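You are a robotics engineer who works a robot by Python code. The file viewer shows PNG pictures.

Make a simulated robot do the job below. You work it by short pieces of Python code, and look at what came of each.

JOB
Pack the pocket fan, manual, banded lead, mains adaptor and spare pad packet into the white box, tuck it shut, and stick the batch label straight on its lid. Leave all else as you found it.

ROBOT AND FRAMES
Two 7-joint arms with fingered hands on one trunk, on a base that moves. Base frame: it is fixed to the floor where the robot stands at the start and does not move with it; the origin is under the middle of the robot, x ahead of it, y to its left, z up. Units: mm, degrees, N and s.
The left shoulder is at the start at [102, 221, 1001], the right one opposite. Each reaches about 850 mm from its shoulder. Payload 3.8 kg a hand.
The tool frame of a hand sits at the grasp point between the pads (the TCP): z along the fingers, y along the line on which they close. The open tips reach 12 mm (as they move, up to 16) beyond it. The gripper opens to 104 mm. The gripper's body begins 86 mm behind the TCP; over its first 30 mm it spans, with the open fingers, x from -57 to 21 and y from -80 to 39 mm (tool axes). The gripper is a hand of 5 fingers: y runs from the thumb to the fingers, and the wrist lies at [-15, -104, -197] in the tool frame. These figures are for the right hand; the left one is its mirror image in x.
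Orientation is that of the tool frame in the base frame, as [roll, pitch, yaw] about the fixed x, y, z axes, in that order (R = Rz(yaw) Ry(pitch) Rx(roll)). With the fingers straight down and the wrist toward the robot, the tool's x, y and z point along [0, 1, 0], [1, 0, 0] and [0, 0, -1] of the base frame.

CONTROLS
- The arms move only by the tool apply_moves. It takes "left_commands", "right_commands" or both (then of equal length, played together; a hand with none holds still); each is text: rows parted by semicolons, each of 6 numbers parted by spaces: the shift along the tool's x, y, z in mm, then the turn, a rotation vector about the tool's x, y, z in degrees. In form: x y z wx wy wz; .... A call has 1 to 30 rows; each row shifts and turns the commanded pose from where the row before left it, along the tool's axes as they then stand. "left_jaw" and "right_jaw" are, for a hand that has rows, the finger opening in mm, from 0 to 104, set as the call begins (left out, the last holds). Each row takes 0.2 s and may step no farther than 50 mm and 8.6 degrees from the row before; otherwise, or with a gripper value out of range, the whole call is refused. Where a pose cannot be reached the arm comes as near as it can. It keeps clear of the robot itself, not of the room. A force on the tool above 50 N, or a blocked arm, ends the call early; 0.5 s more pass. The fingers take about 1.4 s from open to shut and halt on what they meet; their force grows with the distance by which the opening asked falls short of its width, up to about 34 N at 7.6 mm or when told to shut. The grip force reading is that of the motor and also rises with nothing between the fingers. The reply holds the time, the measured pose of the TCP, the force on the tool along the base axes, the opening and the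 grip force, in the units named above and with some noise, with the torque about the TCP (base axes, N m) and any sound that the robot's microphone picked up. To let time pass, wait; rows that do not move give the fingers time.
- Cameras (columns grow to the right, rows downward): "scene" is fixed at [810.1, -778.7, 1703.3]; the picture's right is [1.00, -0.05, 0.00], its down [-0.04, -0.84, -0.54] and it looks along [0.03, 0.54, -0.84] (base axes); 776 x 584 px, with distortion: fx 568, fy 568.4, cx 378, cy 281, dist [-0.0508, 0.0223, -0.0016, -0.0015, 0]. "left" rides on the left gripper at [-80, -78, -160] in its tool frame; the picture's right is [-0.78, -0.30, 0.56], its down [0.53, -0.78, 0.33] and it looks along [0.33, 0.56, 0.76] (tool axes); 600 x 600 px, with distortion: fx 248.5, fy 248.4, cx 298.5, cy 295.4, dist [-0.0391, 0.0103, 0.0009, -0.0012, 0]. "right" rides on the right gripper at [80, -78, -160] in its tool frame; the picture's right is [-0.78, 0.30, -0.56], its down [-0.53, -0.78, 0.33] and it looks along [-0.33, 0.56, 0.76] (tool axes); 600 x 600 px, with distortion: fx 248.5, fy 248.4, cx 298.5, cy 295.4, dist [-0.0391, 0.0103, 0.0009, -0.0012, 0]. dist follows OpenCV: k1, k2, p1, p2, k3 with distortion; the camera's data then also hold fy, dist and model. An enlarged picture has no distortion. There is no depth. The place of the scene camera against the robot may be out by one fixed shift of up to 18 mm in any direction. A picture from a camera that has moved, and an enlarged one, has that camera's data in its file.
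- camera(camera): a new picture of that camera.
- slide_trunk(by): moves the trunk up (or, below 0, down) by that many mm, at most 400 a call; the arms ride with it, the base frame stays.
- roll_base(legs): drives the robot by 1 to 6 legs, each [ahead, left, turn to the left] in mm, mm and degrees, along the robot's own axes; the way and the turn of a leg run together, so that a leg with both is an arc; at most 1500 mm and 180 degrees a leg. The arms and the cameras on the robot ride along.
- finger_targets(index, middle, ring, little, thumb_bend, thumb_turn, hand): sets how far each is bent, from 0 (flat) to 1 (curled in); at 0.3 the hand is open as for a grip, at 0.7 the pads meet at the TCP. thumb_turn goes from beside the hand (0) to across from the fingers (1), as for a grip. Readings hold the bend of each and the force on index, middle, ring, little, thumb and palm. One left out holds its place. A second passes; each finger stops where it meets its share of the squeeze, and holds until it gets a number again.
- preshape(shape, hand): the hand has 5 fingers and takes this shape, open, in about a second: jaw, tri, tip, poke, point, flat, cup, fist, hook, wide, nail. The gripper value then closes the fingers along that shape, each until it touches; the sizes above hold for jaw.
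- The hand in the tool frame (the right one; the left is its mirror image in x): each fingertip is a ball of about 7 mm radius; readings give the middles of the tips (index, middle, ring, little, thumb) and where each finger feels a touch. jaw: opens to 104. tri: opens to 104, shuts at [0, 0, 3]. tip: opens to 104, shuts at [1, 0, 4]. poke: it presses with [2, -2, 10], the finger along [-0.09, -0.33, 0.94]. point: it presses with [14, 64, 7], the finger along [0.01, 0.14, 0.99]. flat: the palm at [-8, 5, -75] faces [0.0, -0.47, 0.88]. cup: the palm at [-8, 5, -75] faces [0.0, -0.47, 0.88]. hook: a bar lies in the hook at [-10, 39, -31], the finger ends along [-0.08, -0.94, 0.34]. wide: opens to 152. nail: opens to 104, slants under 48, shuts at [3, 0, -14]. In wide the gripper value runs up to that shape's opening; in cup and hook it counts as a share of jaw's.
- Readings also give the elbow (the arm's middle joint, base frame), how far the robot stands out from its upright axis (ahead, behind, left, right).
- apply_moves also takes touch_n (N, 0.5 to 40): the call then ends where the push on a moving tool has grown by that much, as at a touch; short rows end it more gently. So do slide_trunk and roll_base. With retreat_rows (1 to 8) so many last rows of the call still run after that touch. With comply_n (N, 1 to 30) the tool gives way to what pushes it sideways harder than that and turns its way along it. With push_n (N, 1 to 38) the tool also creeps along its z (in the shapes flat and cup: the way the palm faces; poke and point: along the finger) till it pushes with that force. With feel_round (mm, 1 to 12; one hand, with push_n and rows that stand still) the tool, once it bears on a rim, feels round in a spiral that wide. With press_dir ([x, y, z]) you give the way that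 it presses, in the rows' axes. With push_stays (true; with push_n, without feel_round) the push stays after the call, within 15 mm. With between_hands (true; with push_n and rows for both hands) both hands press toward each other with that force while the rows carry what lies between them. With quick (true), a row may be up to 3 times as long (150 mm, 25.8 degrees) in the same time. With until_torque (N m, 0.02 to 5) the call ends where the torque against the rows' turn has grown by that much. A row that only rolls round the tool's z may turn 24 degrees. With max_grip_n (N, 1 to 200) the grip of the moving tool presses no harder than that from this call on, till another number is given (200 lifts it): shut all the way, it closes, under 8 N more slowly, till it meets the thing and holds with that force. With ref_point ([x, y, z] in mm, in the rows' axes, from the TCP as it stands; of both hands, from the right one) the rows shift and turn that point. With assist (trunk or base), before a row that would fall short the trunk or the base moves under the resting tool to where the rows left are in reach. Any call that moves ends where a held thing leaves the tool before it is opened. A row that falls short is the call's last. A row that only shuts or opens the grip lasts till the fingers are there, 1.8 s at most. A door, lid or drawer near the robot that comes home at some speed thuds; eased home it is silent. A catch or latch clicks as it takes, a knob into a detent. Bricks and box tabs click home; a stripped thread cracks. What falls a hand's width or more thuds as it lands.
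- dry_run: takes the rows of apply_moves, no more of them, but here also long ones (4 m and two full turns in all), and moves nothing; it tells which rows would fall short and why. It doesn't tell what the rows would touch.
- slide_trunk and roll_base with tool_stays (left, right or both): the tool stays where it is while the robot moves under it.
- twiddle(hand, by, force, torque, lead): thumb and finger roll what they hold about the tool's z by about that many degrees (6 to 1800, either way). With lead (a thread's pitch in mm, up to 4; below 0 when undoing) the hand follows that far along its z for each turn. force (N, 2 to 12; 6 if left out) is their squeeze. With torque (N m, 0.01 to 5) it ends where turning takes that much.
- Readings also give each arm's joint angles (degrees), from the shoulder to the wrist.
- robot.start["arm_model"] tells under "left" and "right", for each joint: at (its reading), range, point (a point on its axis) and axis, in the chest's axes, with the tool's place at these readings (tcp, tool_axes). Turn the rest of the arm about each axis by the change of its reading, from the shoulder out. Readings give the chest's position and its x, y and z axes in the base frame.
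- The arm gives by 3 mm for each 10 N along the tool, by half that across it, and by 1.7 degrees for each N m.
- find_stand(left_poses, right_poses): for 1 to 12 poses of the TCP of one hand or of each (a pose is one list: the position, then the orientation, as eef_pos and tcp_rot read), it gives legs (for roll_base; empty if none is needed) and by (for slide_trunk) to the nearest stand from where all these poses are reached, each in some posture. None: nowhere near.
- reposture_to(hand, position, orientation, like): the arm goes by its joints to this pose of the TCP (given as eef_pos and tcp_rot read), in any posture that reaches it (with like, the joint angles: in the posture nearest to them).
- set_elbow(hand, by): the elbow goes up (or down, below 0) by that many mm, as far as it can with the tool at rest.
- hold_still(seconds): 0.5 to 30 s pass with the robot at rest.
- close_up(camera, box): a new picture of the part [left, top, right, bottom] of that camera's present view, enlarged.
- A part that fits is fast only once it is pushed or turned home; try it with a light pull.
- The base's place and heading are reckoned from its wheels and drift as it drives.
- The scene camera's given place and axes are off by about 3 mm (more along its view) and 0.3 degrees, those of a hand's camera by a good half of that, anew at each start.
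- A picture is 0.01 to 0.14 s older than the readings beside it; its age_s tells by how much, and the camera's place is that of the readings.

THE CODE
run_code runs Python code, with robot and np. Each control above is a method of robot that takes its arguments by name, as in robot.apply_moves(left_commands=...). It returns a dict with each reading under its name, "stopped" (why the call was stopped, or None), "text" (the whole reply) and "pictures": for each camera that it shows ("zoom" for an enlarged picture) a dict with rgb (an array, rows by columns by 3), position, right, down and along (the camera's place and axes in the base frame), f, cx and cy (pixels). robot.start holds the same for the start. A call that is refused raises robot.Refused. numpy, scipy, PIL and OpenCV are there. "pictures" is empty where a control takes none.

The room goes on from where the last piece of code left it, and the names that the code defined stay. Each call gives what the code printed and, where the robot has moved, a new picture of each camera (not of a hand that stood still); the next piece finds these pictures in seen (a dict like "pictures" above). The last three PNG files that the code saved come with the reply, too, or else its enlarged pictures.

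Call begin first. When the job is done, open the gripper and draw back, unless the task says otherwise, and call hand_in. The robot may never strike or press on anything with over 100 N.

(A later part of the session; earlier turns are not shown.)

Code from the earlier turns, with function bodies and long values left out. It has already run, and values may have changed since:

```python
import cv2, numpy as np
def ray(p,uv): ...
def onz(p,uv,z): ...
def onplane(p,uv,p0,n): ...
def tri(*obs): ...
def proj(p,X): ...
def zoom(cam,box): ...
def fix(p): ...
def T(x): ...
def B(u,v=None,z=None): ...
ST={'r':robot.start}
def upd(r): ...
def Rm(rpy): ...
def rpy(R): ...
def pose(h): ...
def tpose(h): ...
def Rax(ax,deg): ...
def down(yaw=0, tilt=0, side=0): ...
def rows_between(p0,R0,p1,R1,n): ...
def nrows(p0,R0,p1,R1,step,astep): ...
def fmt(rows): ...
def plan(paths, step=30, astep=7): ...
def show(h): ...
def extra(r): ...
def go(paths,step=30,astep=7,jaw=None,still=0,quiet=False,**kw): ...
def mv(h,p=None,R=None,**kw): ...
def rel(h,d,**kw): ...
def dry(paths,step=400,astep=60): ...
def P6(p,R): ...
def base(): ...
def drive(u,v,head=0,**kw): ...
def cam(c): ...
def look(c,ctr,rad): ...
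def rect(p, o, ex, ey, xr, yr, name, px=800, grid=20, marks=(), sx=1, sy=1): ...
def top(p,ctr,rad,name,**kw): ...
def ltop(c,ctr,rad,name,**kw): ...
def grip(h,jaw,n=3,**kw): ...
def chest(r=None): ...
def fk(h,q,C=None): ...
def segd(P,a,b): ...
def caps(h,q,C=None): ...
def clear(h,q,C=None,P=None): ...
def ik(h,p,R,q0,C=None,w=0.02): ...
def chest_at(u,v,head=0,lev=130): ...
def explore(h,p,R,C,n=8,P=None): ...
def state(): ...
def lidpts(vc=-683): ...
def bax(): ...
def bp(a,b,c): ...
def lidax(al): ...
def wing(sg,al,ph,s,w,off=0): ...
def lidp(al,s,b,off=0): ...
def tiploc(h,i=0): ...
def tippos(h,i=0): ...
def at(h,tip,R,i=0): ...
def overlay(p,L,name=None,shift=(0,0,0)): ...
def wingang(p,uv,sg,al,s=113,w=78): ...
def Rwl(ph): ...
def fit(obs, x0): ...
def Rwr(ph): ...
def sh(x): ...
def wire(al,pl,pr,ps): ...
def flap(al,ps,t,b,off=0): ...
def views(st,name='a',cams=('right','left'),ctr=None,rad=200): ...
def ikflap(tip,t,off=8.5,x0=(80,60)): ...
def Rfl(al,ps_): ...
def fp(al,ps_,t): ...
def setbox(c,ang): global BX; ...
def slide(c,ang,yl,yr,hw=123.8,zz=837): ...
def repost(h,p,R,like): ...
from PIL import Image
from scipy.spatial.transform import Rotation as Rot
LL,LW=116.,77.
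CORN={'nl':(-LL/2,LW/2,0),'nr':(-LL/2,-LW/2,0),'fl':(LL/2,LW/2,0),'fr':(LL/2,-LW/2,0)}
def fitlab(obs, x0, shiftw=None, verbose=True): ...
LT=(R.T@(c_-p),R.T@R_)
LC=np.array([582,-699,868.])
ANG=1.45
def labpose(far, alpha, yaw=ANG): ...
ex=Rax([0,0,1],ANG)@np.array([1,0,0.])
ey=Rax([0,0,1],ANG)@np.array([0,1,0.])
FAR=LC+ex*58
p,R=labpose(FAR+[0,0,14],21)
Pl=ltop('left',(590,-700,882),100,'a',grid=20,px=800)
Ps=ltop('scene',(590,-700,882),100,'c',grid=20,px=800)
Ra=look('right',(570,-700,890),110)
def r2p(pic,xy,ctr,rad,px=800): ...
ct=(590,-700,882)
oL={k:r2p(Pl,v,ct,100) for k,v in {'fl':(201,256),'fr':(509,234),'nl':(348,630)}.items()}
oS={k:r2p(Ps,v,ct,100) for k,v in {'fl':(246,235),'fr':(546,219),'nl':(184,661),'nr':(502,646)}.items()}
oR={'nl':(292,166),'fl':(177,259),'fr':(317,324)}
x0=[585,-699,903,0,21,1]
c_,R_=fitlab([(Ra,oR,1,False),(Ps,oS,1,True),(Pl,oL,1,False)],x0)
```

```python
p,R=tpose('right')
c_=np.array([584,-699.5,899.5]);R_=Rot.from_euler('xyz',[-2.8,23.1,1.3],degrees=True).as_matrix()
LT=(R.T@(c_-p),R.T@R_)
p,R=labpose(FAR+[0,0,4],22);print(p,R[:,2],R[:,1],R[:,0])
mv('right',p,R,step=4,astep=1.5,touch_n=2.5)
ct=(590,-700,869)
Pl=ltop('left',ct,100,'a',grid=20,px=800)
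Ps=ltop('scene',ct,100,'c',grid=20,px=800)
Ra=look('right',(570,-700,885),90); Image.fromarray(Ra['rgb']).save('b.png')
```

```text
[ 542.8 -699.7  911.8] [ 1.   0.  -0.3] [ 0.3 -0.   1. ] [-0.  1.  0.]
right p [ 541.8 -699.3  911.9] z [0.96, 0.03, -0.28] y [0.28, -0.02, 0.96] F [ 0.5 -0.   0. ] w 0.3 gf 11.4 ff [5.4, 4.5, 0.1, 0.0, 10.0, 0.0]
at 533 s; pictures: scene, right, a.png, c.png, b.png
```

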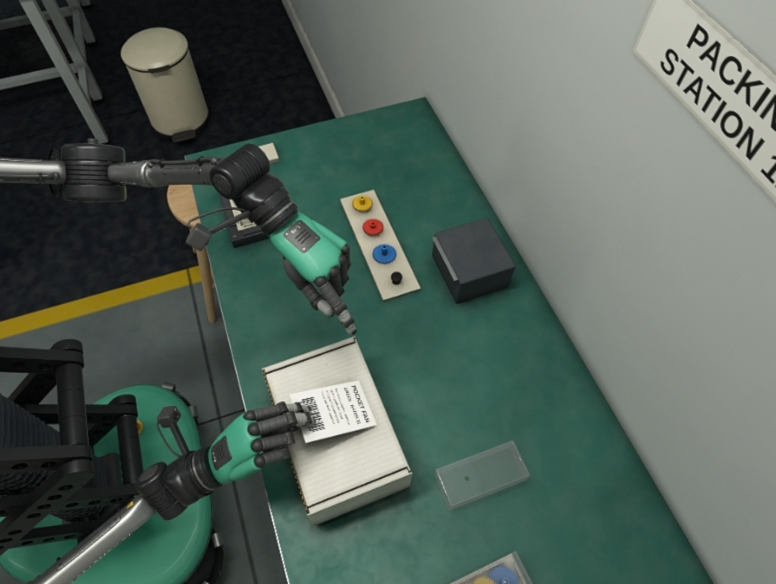

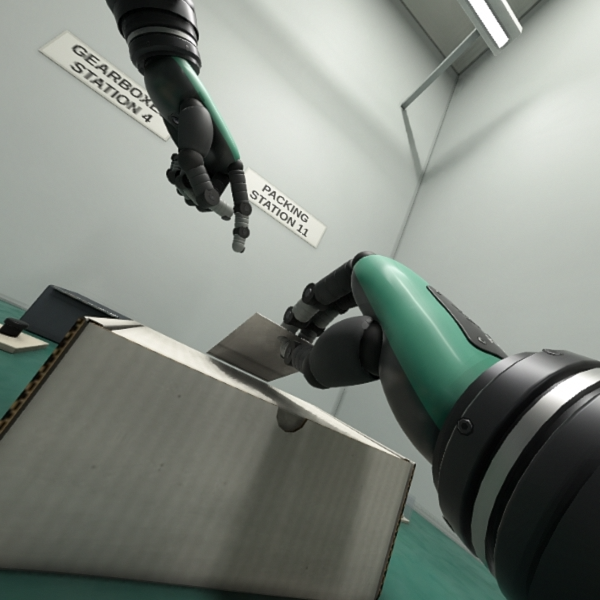

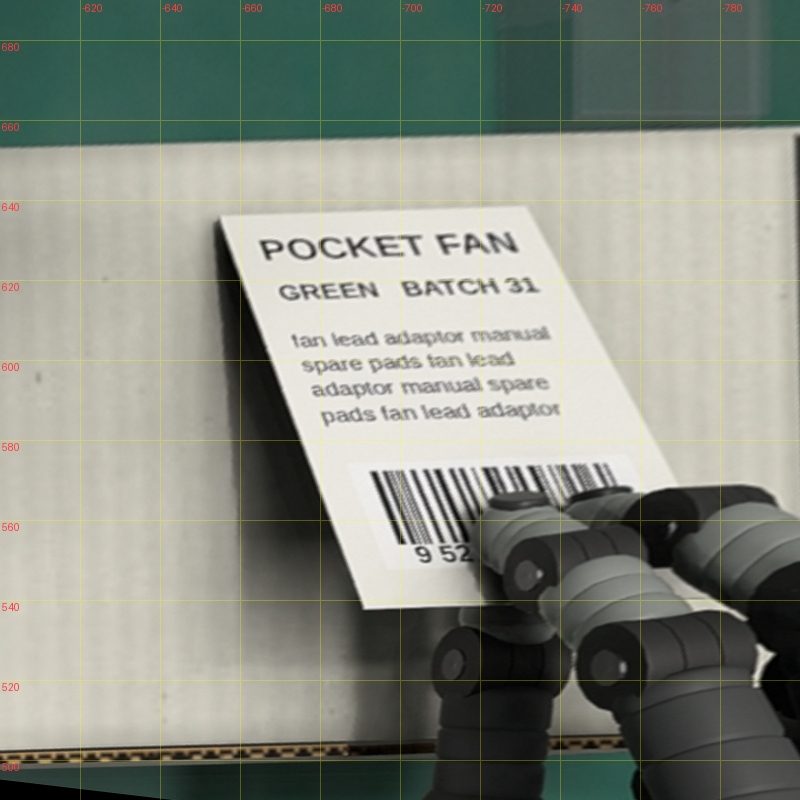

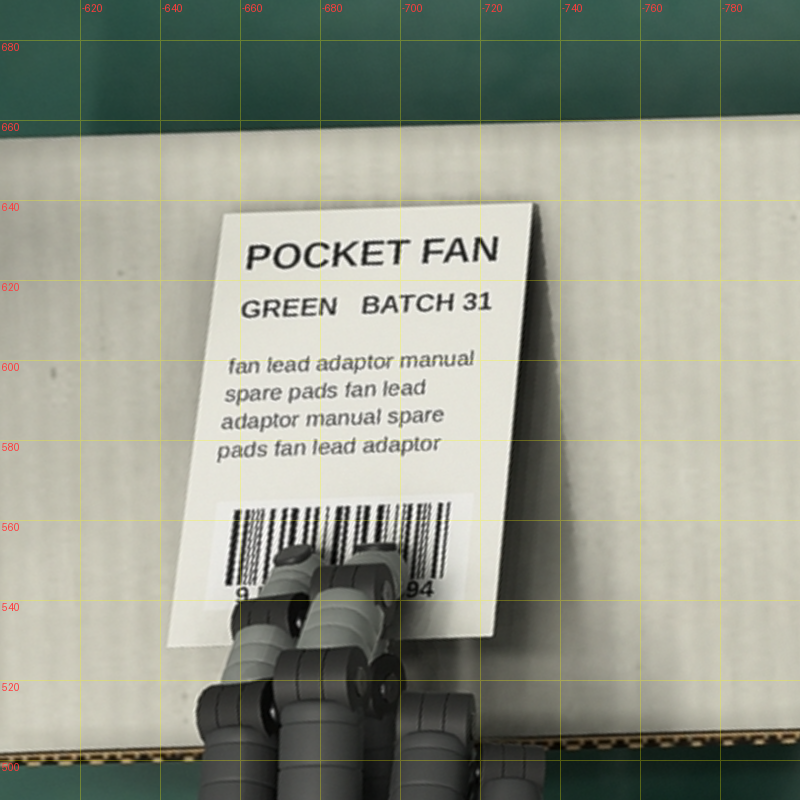

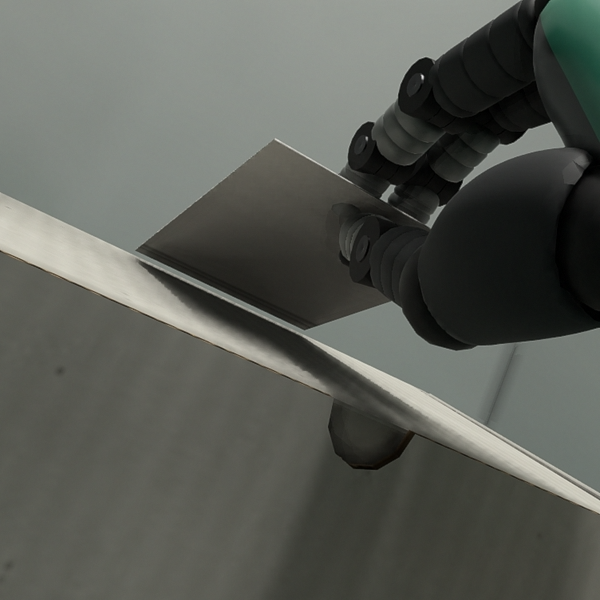

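```python
p0,R0=tpose('right')
R0=Rax([0,0,1],-0.3)@R0
pin0=p+R@np.array([0,0,3.])+ey*(-4.2)+ex*1.3     # from commanded pose
mv('right',pin0-R0@np.array([0,0,3.]),R0,step=2,touch_n=2.5)
pin1=pin0+[0,0,-4.5]
mv('right',pin1-R0@np.array([0,0,3.]),R0,step=1.5,touch_n=2.5)
FE=pin1+ex*104*np.cos(np.radians(22))-np.array([0,0,104*np.sin(np.radians(22))]);print('far edge',FE)
def pinpose(al,dt):
    pin=FE-ex*104*np.cos(np.radians(al))+np.array([0,0,104*np.sin(np.radians(al))])
    Rr=R0@Rax([1,0,0],dt)
    return pin-Rr@np.array([0,0,3.]),Rr
print(pinpose(16,5)[1][:,2])
go({'right':[pinpose(19,2.5),pinpose(16,5)]},step=2,astep=1.5,touch_n=2.5)
print(ST['r']['right_touch'])
Pl=ltop('left',ct,100,'a',grid=20,px=800)
Ps=ltop('scene',ct,100,'c',grid=20,px=800)
Ra=look('right',(570,-700,880),90); Image.fromarray(Ra['rgb']).save('b.png')
```

```text
right p [ 543.9 -704.   912.9] z [0.96, 0.03, -0.28] y [0.28, -0.02, 0.96] F [-0.1 -0.2 -0.7] w 0.3 gf 11.1 ff [5.5, 4.5, 0.0, 0.0, 10.0, 0.1]
right p [ 543.2 -704.3  907. ] z [0.96, 0.03, -0.28] y [0.28, -0.02, 0.96] F [-0.3  0.2  0.2] w 0.3 gf 12.9 ff [5.6, 4.5, 0.0, 0.0, 9.9, 0.1]
far edge [ 643.5 -701.3  867.5]
[ 0.9  0.  -0.4]
right p [ 539.6 -703.5  896.5] z [0.93, 0.03, -0.37] y [0.37, -0.02, 0.93] F [1.1 1.3 0.5] w 0.4 gf 11.5 ff [4.9, 5.4, 0.0, 0.0, 9.7, 0.0]
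[[6.2, 0.3, 4.4], [-9.8, 0.0, 4.0], None, None, [-1.1, -0.7, 1.0]]
at 538 s; pictures: scene, right, a.png, c.png, b.png
```

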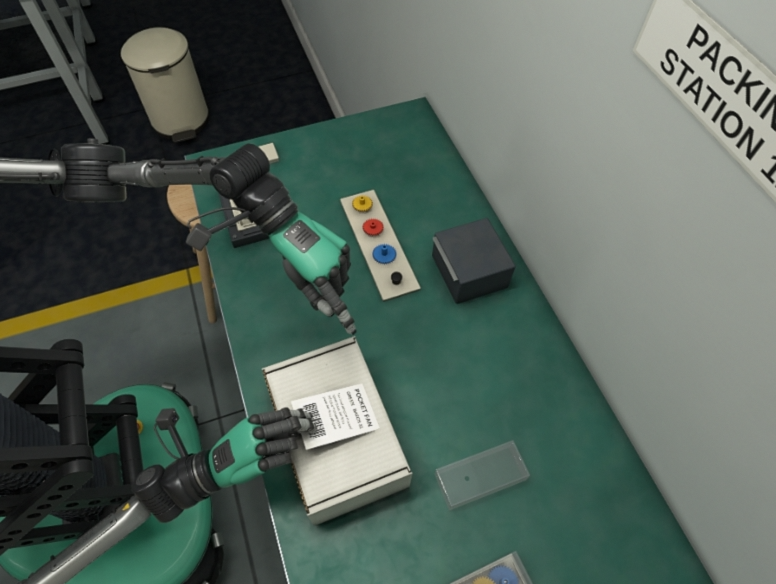

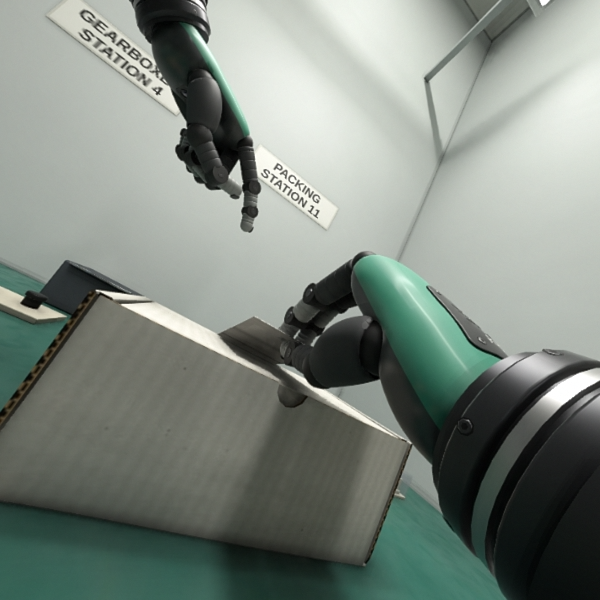

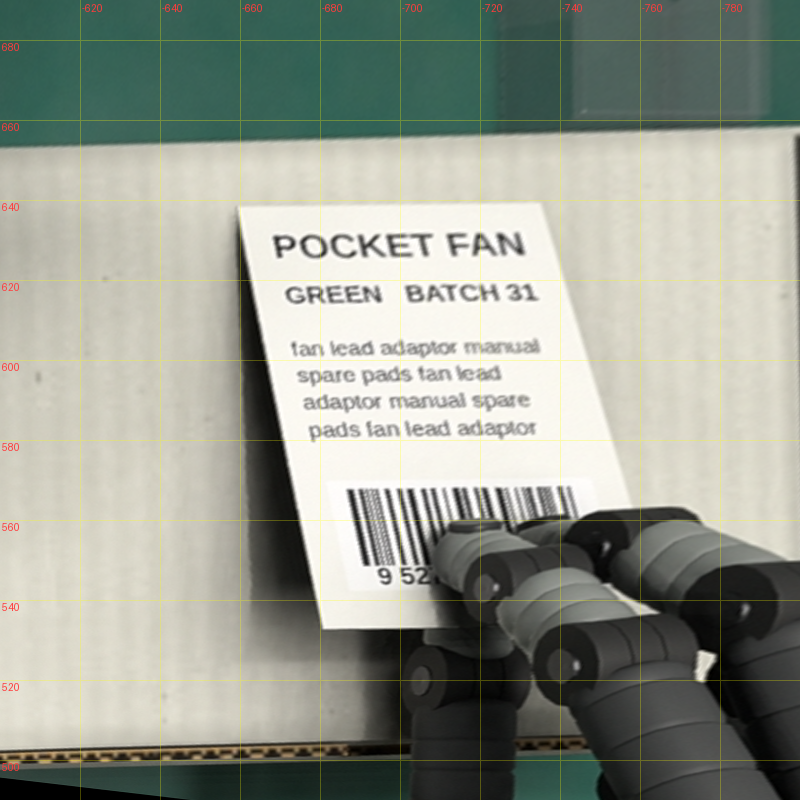

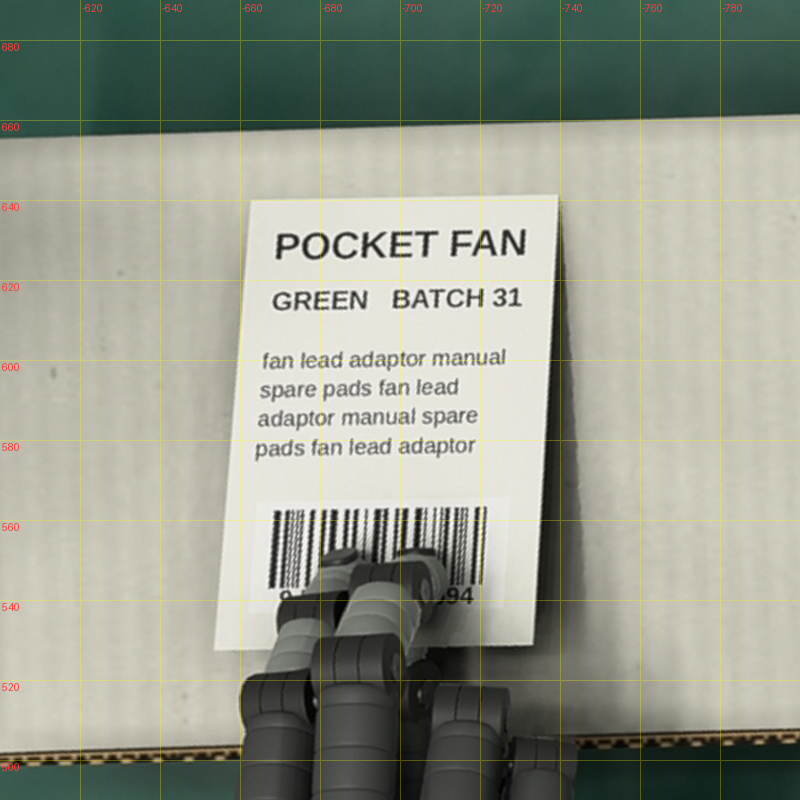

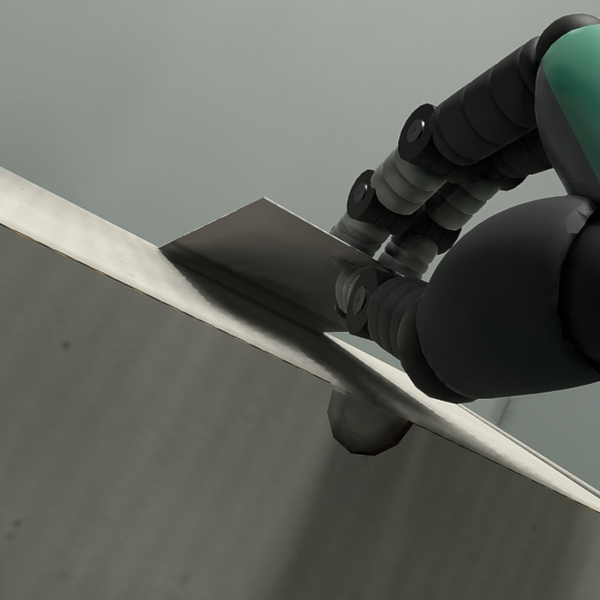

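```python
R0=Rax([0,0,1],0.7)@R0
ex=Rax([0,0,1],ANG+0.7)@np.array([1,0,0.]);ey=Rax([0,0,1],ANG+0.7)@np.array([0,1,0.])
go({'right':[pinpose(16,8),pinpose(13.5,11),pinpose(11.5,13)]},step=2,astep=1.5,touch_n=2.5,still=2)
print(ST['r']['right_touch'],ST['r']['right_mean force'])
Pl=ltop('left',ct,100,'a',grid=20,px=800)
Ps=ltop('scene',ct,100,'c',grid=20,px=800)
Ra=look('right',(540,-700,878),60); Image.fromarray(Ra['rgb']).save('b.png')
```

```text
right p [ 541.6 -704.   891.2] z [0.87, 0.04, -0.48] y [0.48, -0.01, 0.88] F [ 0.2 -0.1  0.4] w 0.3 gf 12.4 ff [5.2, 5.7, 0.0, 0.1, 10.3, 0.0]
[[6.7, -0.1, 4.1], [-8.1, 1.4, 6.5], None, None, [-0.5, -2.1, -0.4]] [-0.19, 0.25, 0.46]
at 540 s; pictures: scene, right, a.png, c.png, b.png
```

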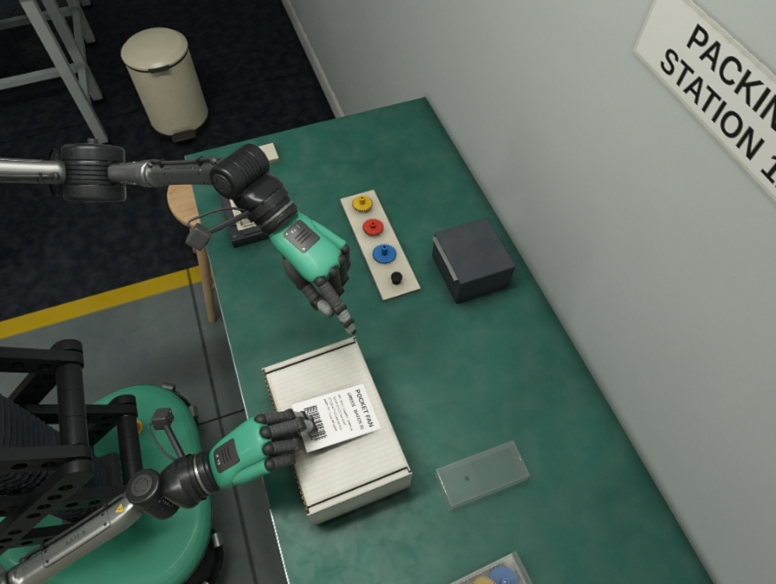

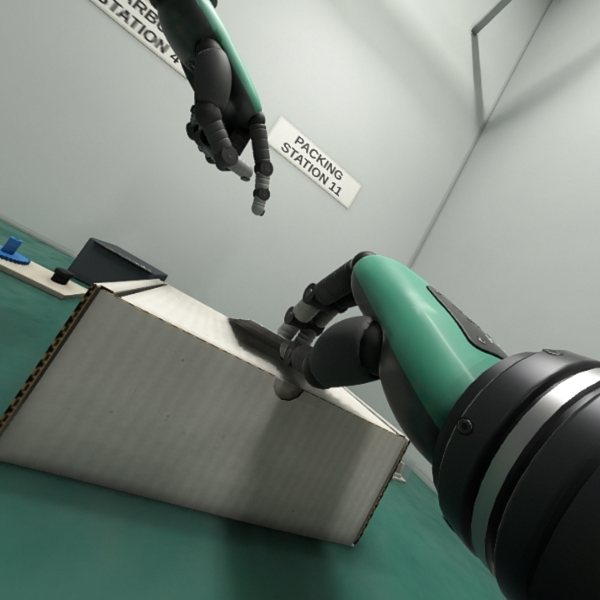

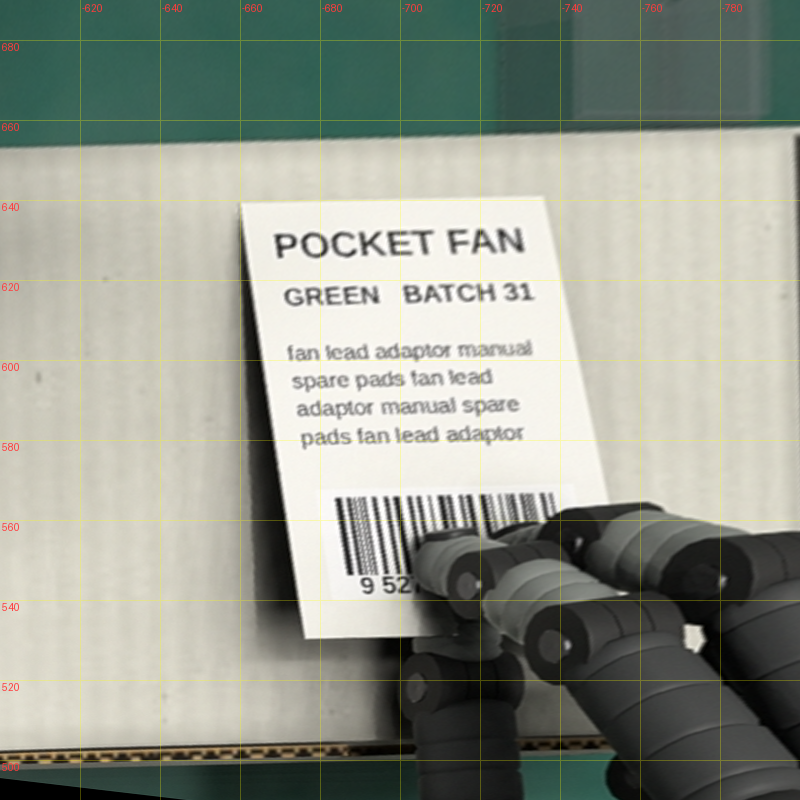

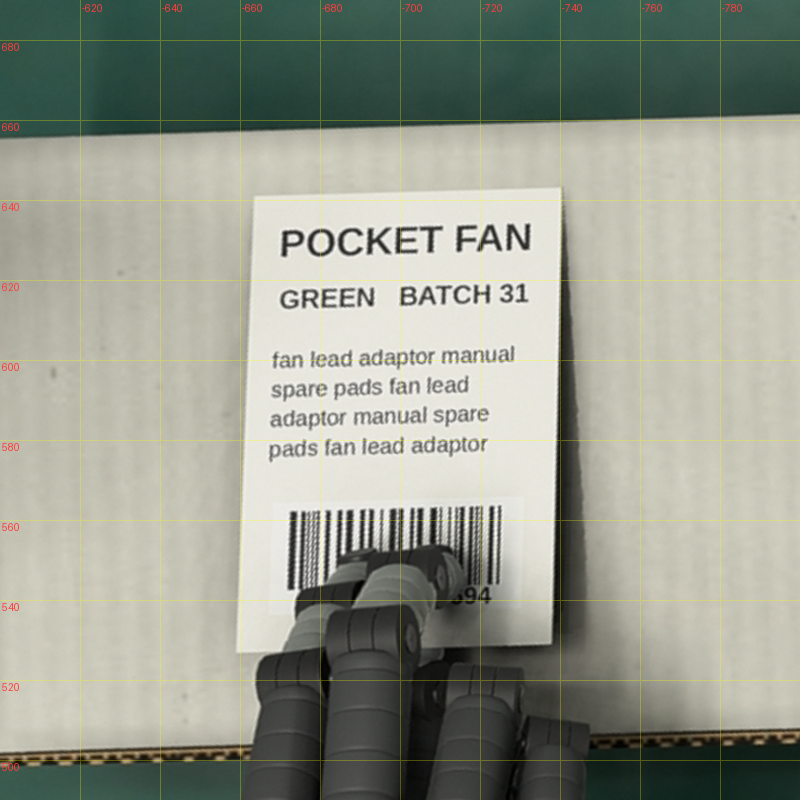

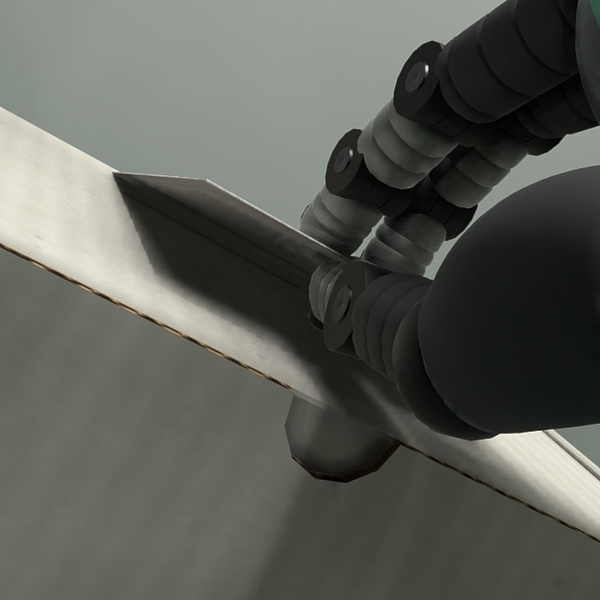

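```python
RL=down(-60,15)
dry({'left':[at('left',(632,-699,930),RL),at('left',(632,-699,877),RL)]})
go({'left':[at('left',(634,-690,950),RL),at('left',(632,-699,895),RL)]},step=12,touch_n=3)
print(tippos('left'));state()
Ps=look('scene',(600,-700,880),110); Image.fromarray(Ps['rgb']).save('c.png')
Pl=look('left',(610,-700,875),80); Image.fromarray(Pl['rgb']).save('a.png')
```

```text
every row is in reach
left fingertips at the last pose, as now bent (base frame): [[807.0, -488.0, 877.0], [764.0, -414.0, 914.0], [771.0, -400.0, 919.0], [779.0, -391.0, 923.0], [777.0, -465.0, 895.0]]
left p [ 614.9 -641.   876.8] z [0.13, -0.22, -0.97] y [0.48, -0.84, 0.26] F [-0.5  0.   0.1] w 96.2 gf 0.1 ff [0.1, 0.1, 0.0, 0.0, 0.1, 0.0]
[ 632.8 -699.4  893.1]
base (array([  29.2, -471.7]), -0.5) trunk [-234.0, 223.0] out [642.0, 379.0, 336.0, 385.0]
  left [58.9, 0.9, -50.2, 68.7, 50.7, -52.7, -15.2] elbow [ 316.  -276.6  988.7] {'upper': 322, 'fore': 148, 'wrist': 49, 'cam': 116, 'stalk': 129, 'wallR': 468, 'table': 137}
  right [-14.4, 20.2, -4.5, 120.5, -86.0, -11.8, 103.1] elbow [  -2.4 -794.5  894.3] {'upper': 439, 'fore': 144, 'wrist': 27, 'cam': 116, 'stalk': 126, 'wallR': 265, 'table': 54}
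at 545 s; pictures: scene, left, c.png, a.png
```

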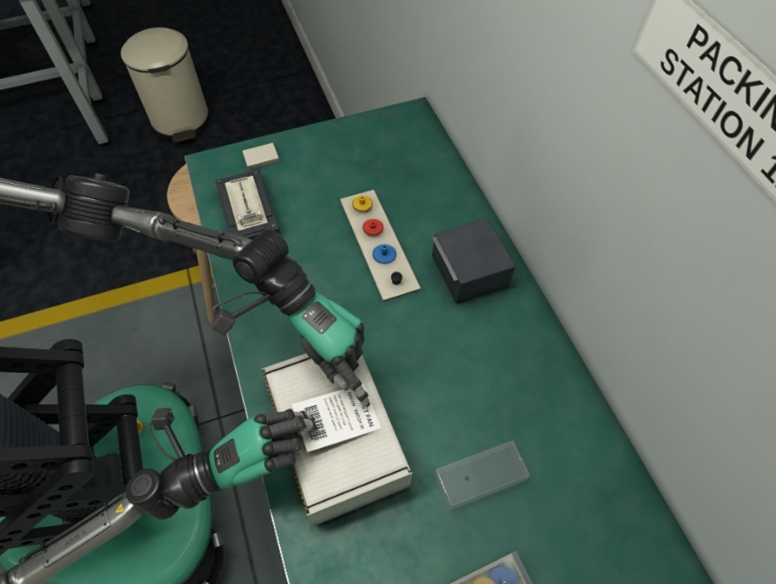

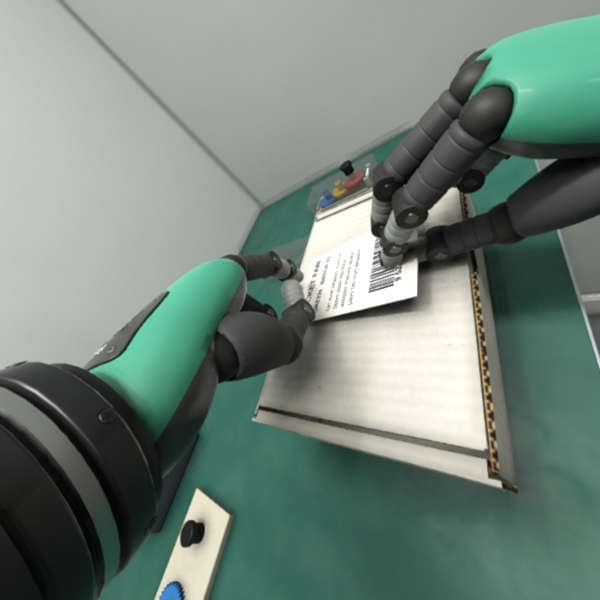

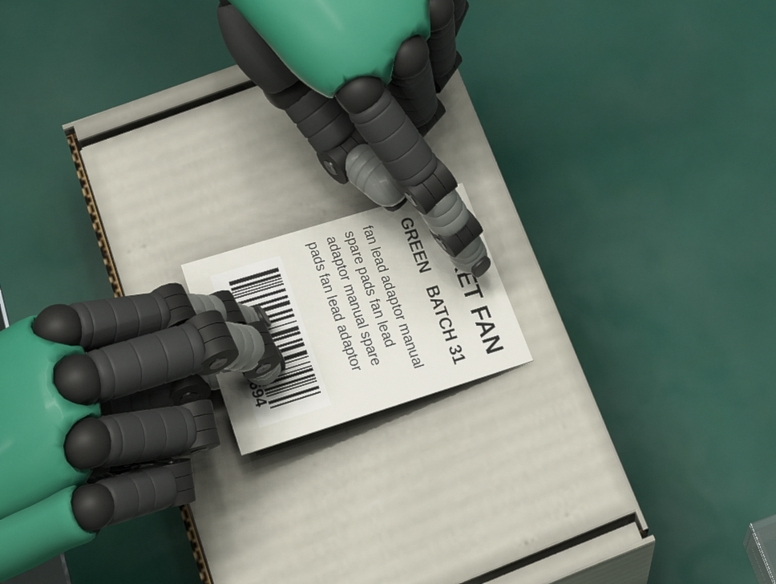

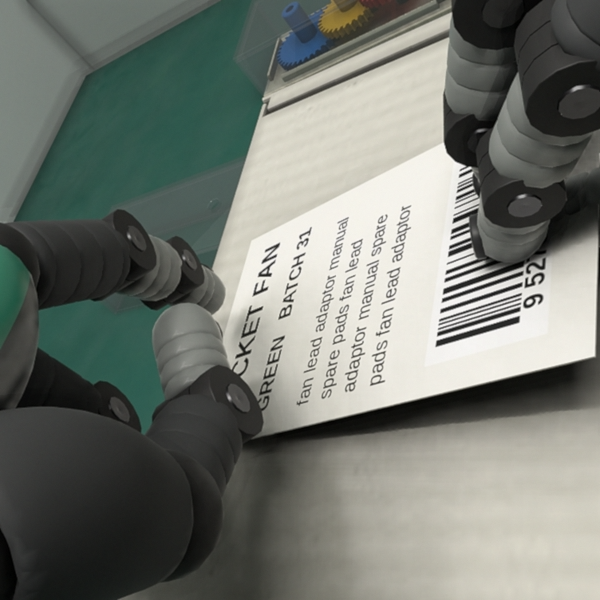

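```python
go({'left':[at('left',(631,-700,882),RL)]},step=3,touch_n=2)
go({'left':[at('left',(631,-700,873),RL)]},step=1,touch_n=1.8)
r=upd(robot.hold_still(seconds=0.6));extra(r)
print(tippos('left'),r['left_mean force'],r['left_touch'] if 'left_touch' in r else None,r['left_finger forces'],r['right_mean force'],r['right_finger forces'])
Ps=ltop('scene',ct,100,'c',grid=20,px=800)
Pl=look('left',(610,-700,875),80); Image.fromarray(Pl['rgb']).save('a.png')
```

```text
left p [ 611.8 -641.4  866.8] z [0.13, -0.22, -0.97] y [0.48, -0.84, 0.26] F [-0.2  0.2  0.7] w 96.2 gf 0.1 ff [0.0, 0.0, 0.0, 0.0, 0.0, 0.0]
STOPPED stopped in row 9 (left hand): the force on the tool changed by as much as was asked; the commanded pose now lies on the row's line, as far along as the tool got
left p [ 612.9 -641.6  862.8] z [0.13, -0.23, -0.97] y [0.48, -0.84, 0.26] F [-0.4  0.1  0.9] w 0.0 gf 0.2 ff [1.4, 0.0, 0.0, 0.1, 0.0, 0.0]
[ 630.5 -701.4  879.5] [-0.25, 0.65, 1.24] [[-15.6, 61.1, 4.7], None, None, None, None] [1.4, 0.0, 0.1, 0.1, 0.0, 0.1] [0.33, -0.35, 0.25] [5.4, 5.9, 0.0, 0.1, 10.7, 0.0]
at 549 s; pictures: scene, left, c.png, a.png
```

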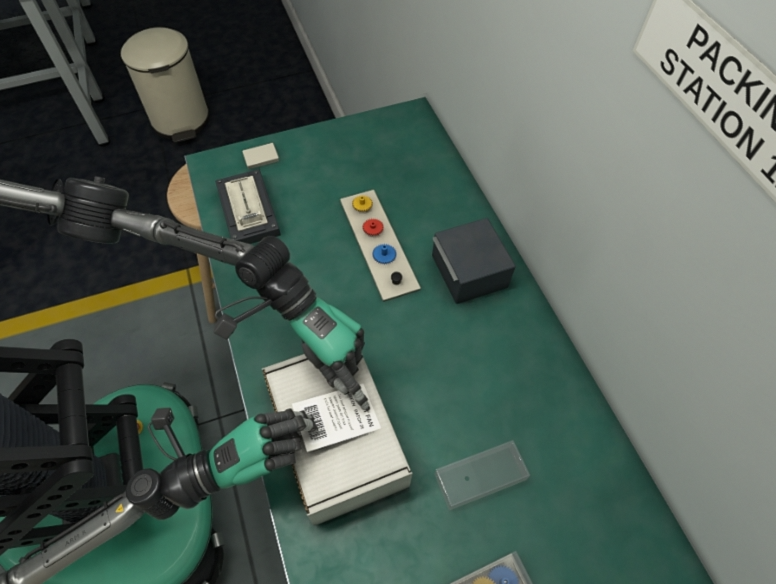

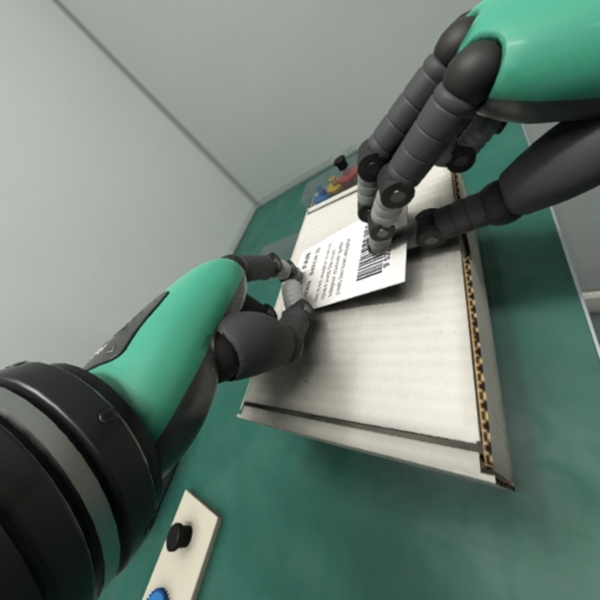

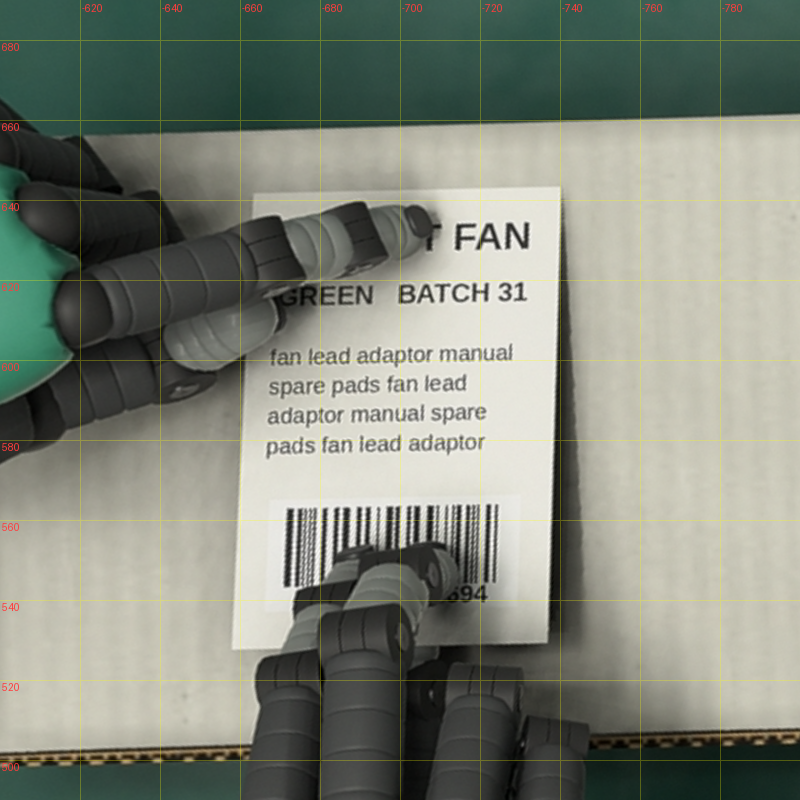

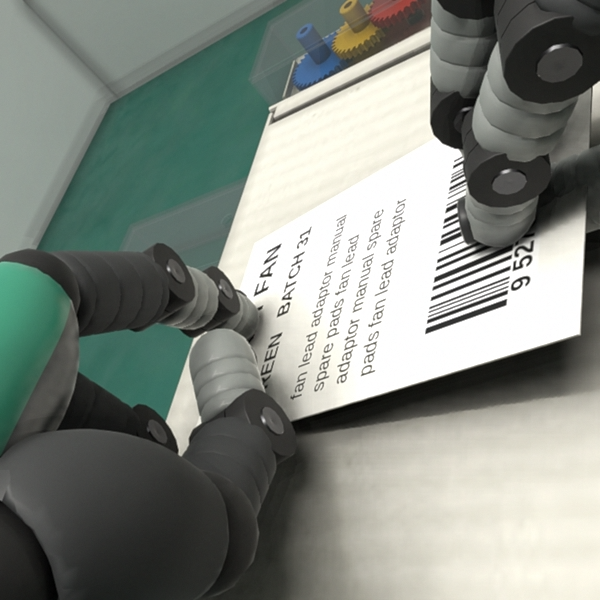

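```python
pd_=[float(x) for x in tpose('left')[1].T@np.array([0,0,-1.])]
r=upd(robot.apply_moves(left_commands=fmt([np.zeros(6)]*4),push_n=2.2,push_stays=True,press_dir=pd_));extra(r);show('left');print(r['left_mean force'],r['stopped'])
print(r['right_bend'])
r=upd(robot.finger_targets(index=0.56,middle=0.56,hand='right'));extra(r);show('right');print(r['right_fingertips'],r['right_bend'],r.get('right_touch'),r['stopped']);show('left')
Ps=ltop('scene',ct,100,'c',grid=20,px=800)
Pl=look('left',(560,-700,880),70); Image.fromarray(Pl['rgb']).save('a.png')
Ra=look('right',(540,-700,878),60); Image.fromarray(Ra['rgb']).save('b.png')
```

```text
left p [ 613.6 -641.7  862.6] z [0.13, -0.23, -0.97] y [0.48, -0.84, 0.26] F [-0.1 -0.1  1.1] w 0.0 gf 0.0 ff [1.8, 0.0, 0.1, 0.1, 0.1, 0.1]
[0.11, 0.68, 2.12] None
[0.71, 0.7, 1.0, 1.0, 0.7, 1.0]
right p [ 541.6 -703.9  890.8] z [0.87, 0.05, -0.48] y [0.49, -0.01, 0.87] F [0.2 0.9 0.4] w 9.0 gf 0.3 ff [0.0, 0.0, 0.0, 0.1, 0.3, 0.0]
[[8.9, 16.2, 3.2], [-5.8, 17.4, 2.8], [-24.7, -4.6, -64.6], [-35.5, -5.9, -71.2], [0.4, -5.7, 3.1]] [0.64, 0.61, 1.0, 1.0, 0.72, 1.0] None None
left p [ 613.6 -642.   863.1] z [0.13, -0.23, -0.97] y [0.48, -0.84, 0.26] F [-0.2 -0.4  3.1] w 0.0 gf 0.1 ff [2.2, 0.0, 0.1, 0.0, 0.0, 0.0]
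at 552 s; pictures: scene, right, c.png, a.png, b.png
```

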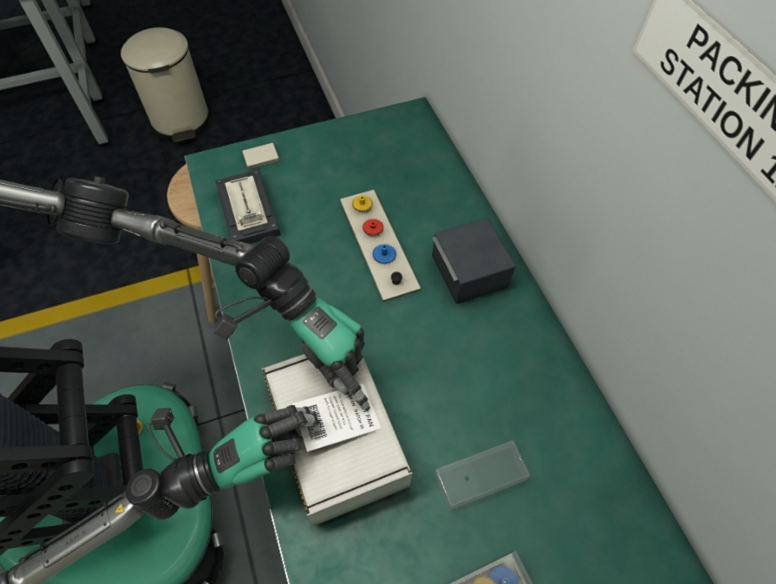

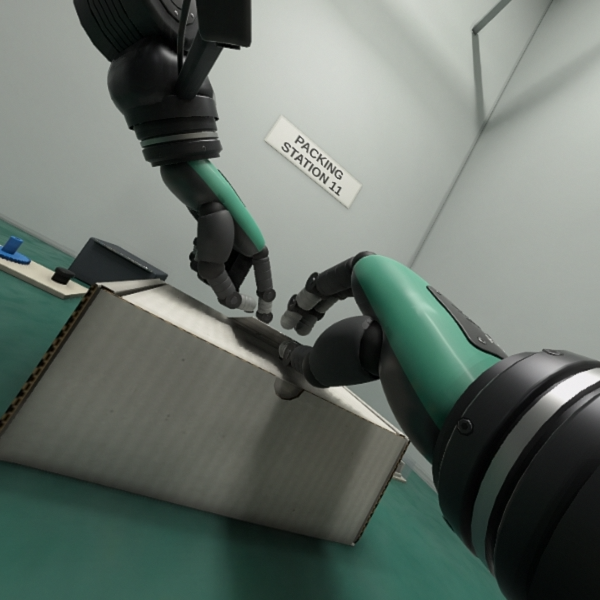

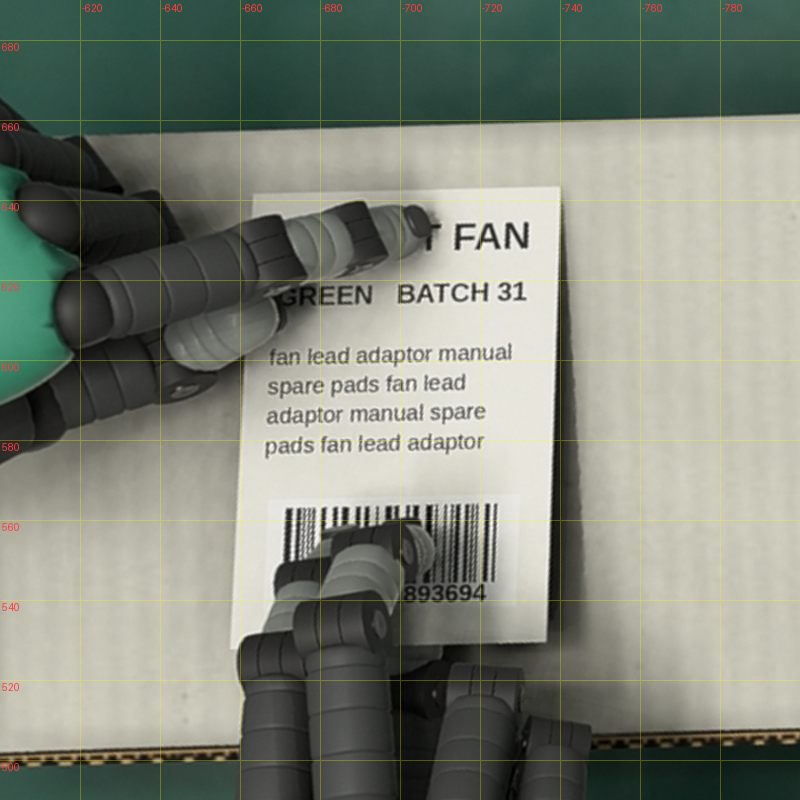

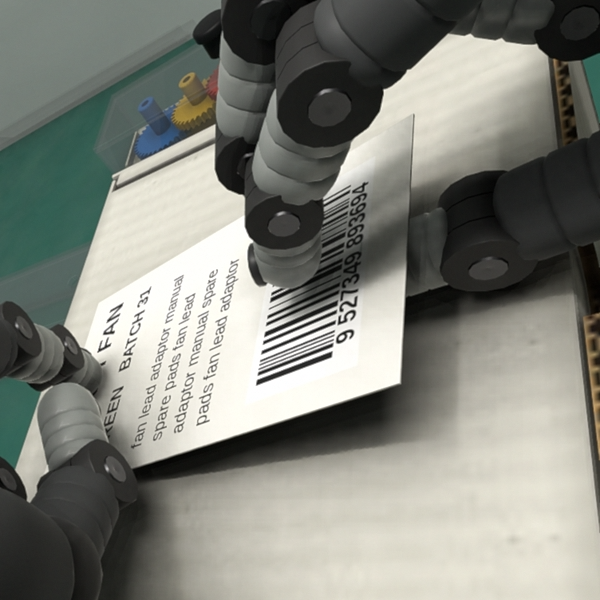

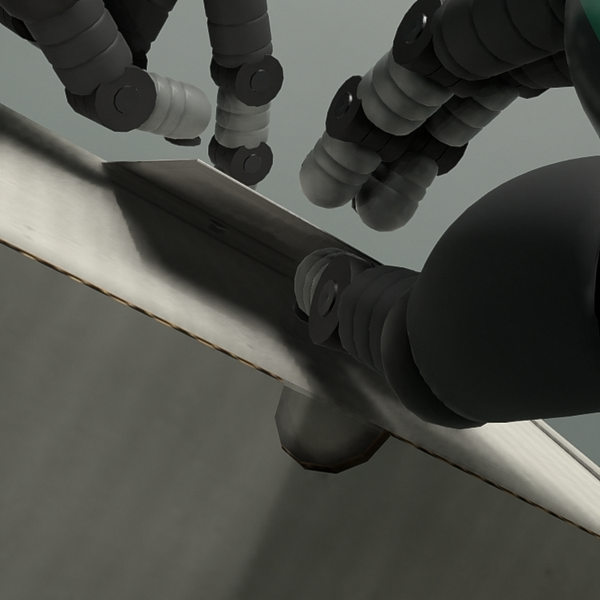

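```python
p,R=tpose('right')
go({'right':[(p-ex*8+[0,0,-2],R),(p-ex*18+[0,0,-2.5],R),(p-ex*32+[0,0,-1],R)]},step=1.6,still=2)
show('left');print(ST['r']['right_finger forces'])
Ps=ltop('scene',ct,100,'c',grid=20,px=800)
Pl=look('left',(560,-700,875),80); Image.fromarray(Pl['rgb']).save('a.png')
Ra=look('right',(560,-700,872),70); Image.fromarray(Ra['rgb']).save('b.png')
```

```text
right p [ 509.8 -706.4  887.4] z [0.87, 0.04, -0.48] y [0.48, -0.01, 0.88] F [-0.1 -0.4 -0.1] w 16.5 gf 0.0 ff [0.0, 0.1, 0.0, 0.0, 0.0, 0.0]
left p [ 613.6 -641.3  859.4] z [0.13, -0.23, -0.97] y [0.48, -0.84, 0.26] F [-0.5  0.3  1.7] w 96.0 gf 0.1 ff [2.0, 0.0, 0.0, 0.0, 0.2, 0.1]
[0.0, 0.1, 0.0, 0.0, 0.0, 0.0]
at 557 s; pictures: scene, right, left, c.png, a.png, b.png
```

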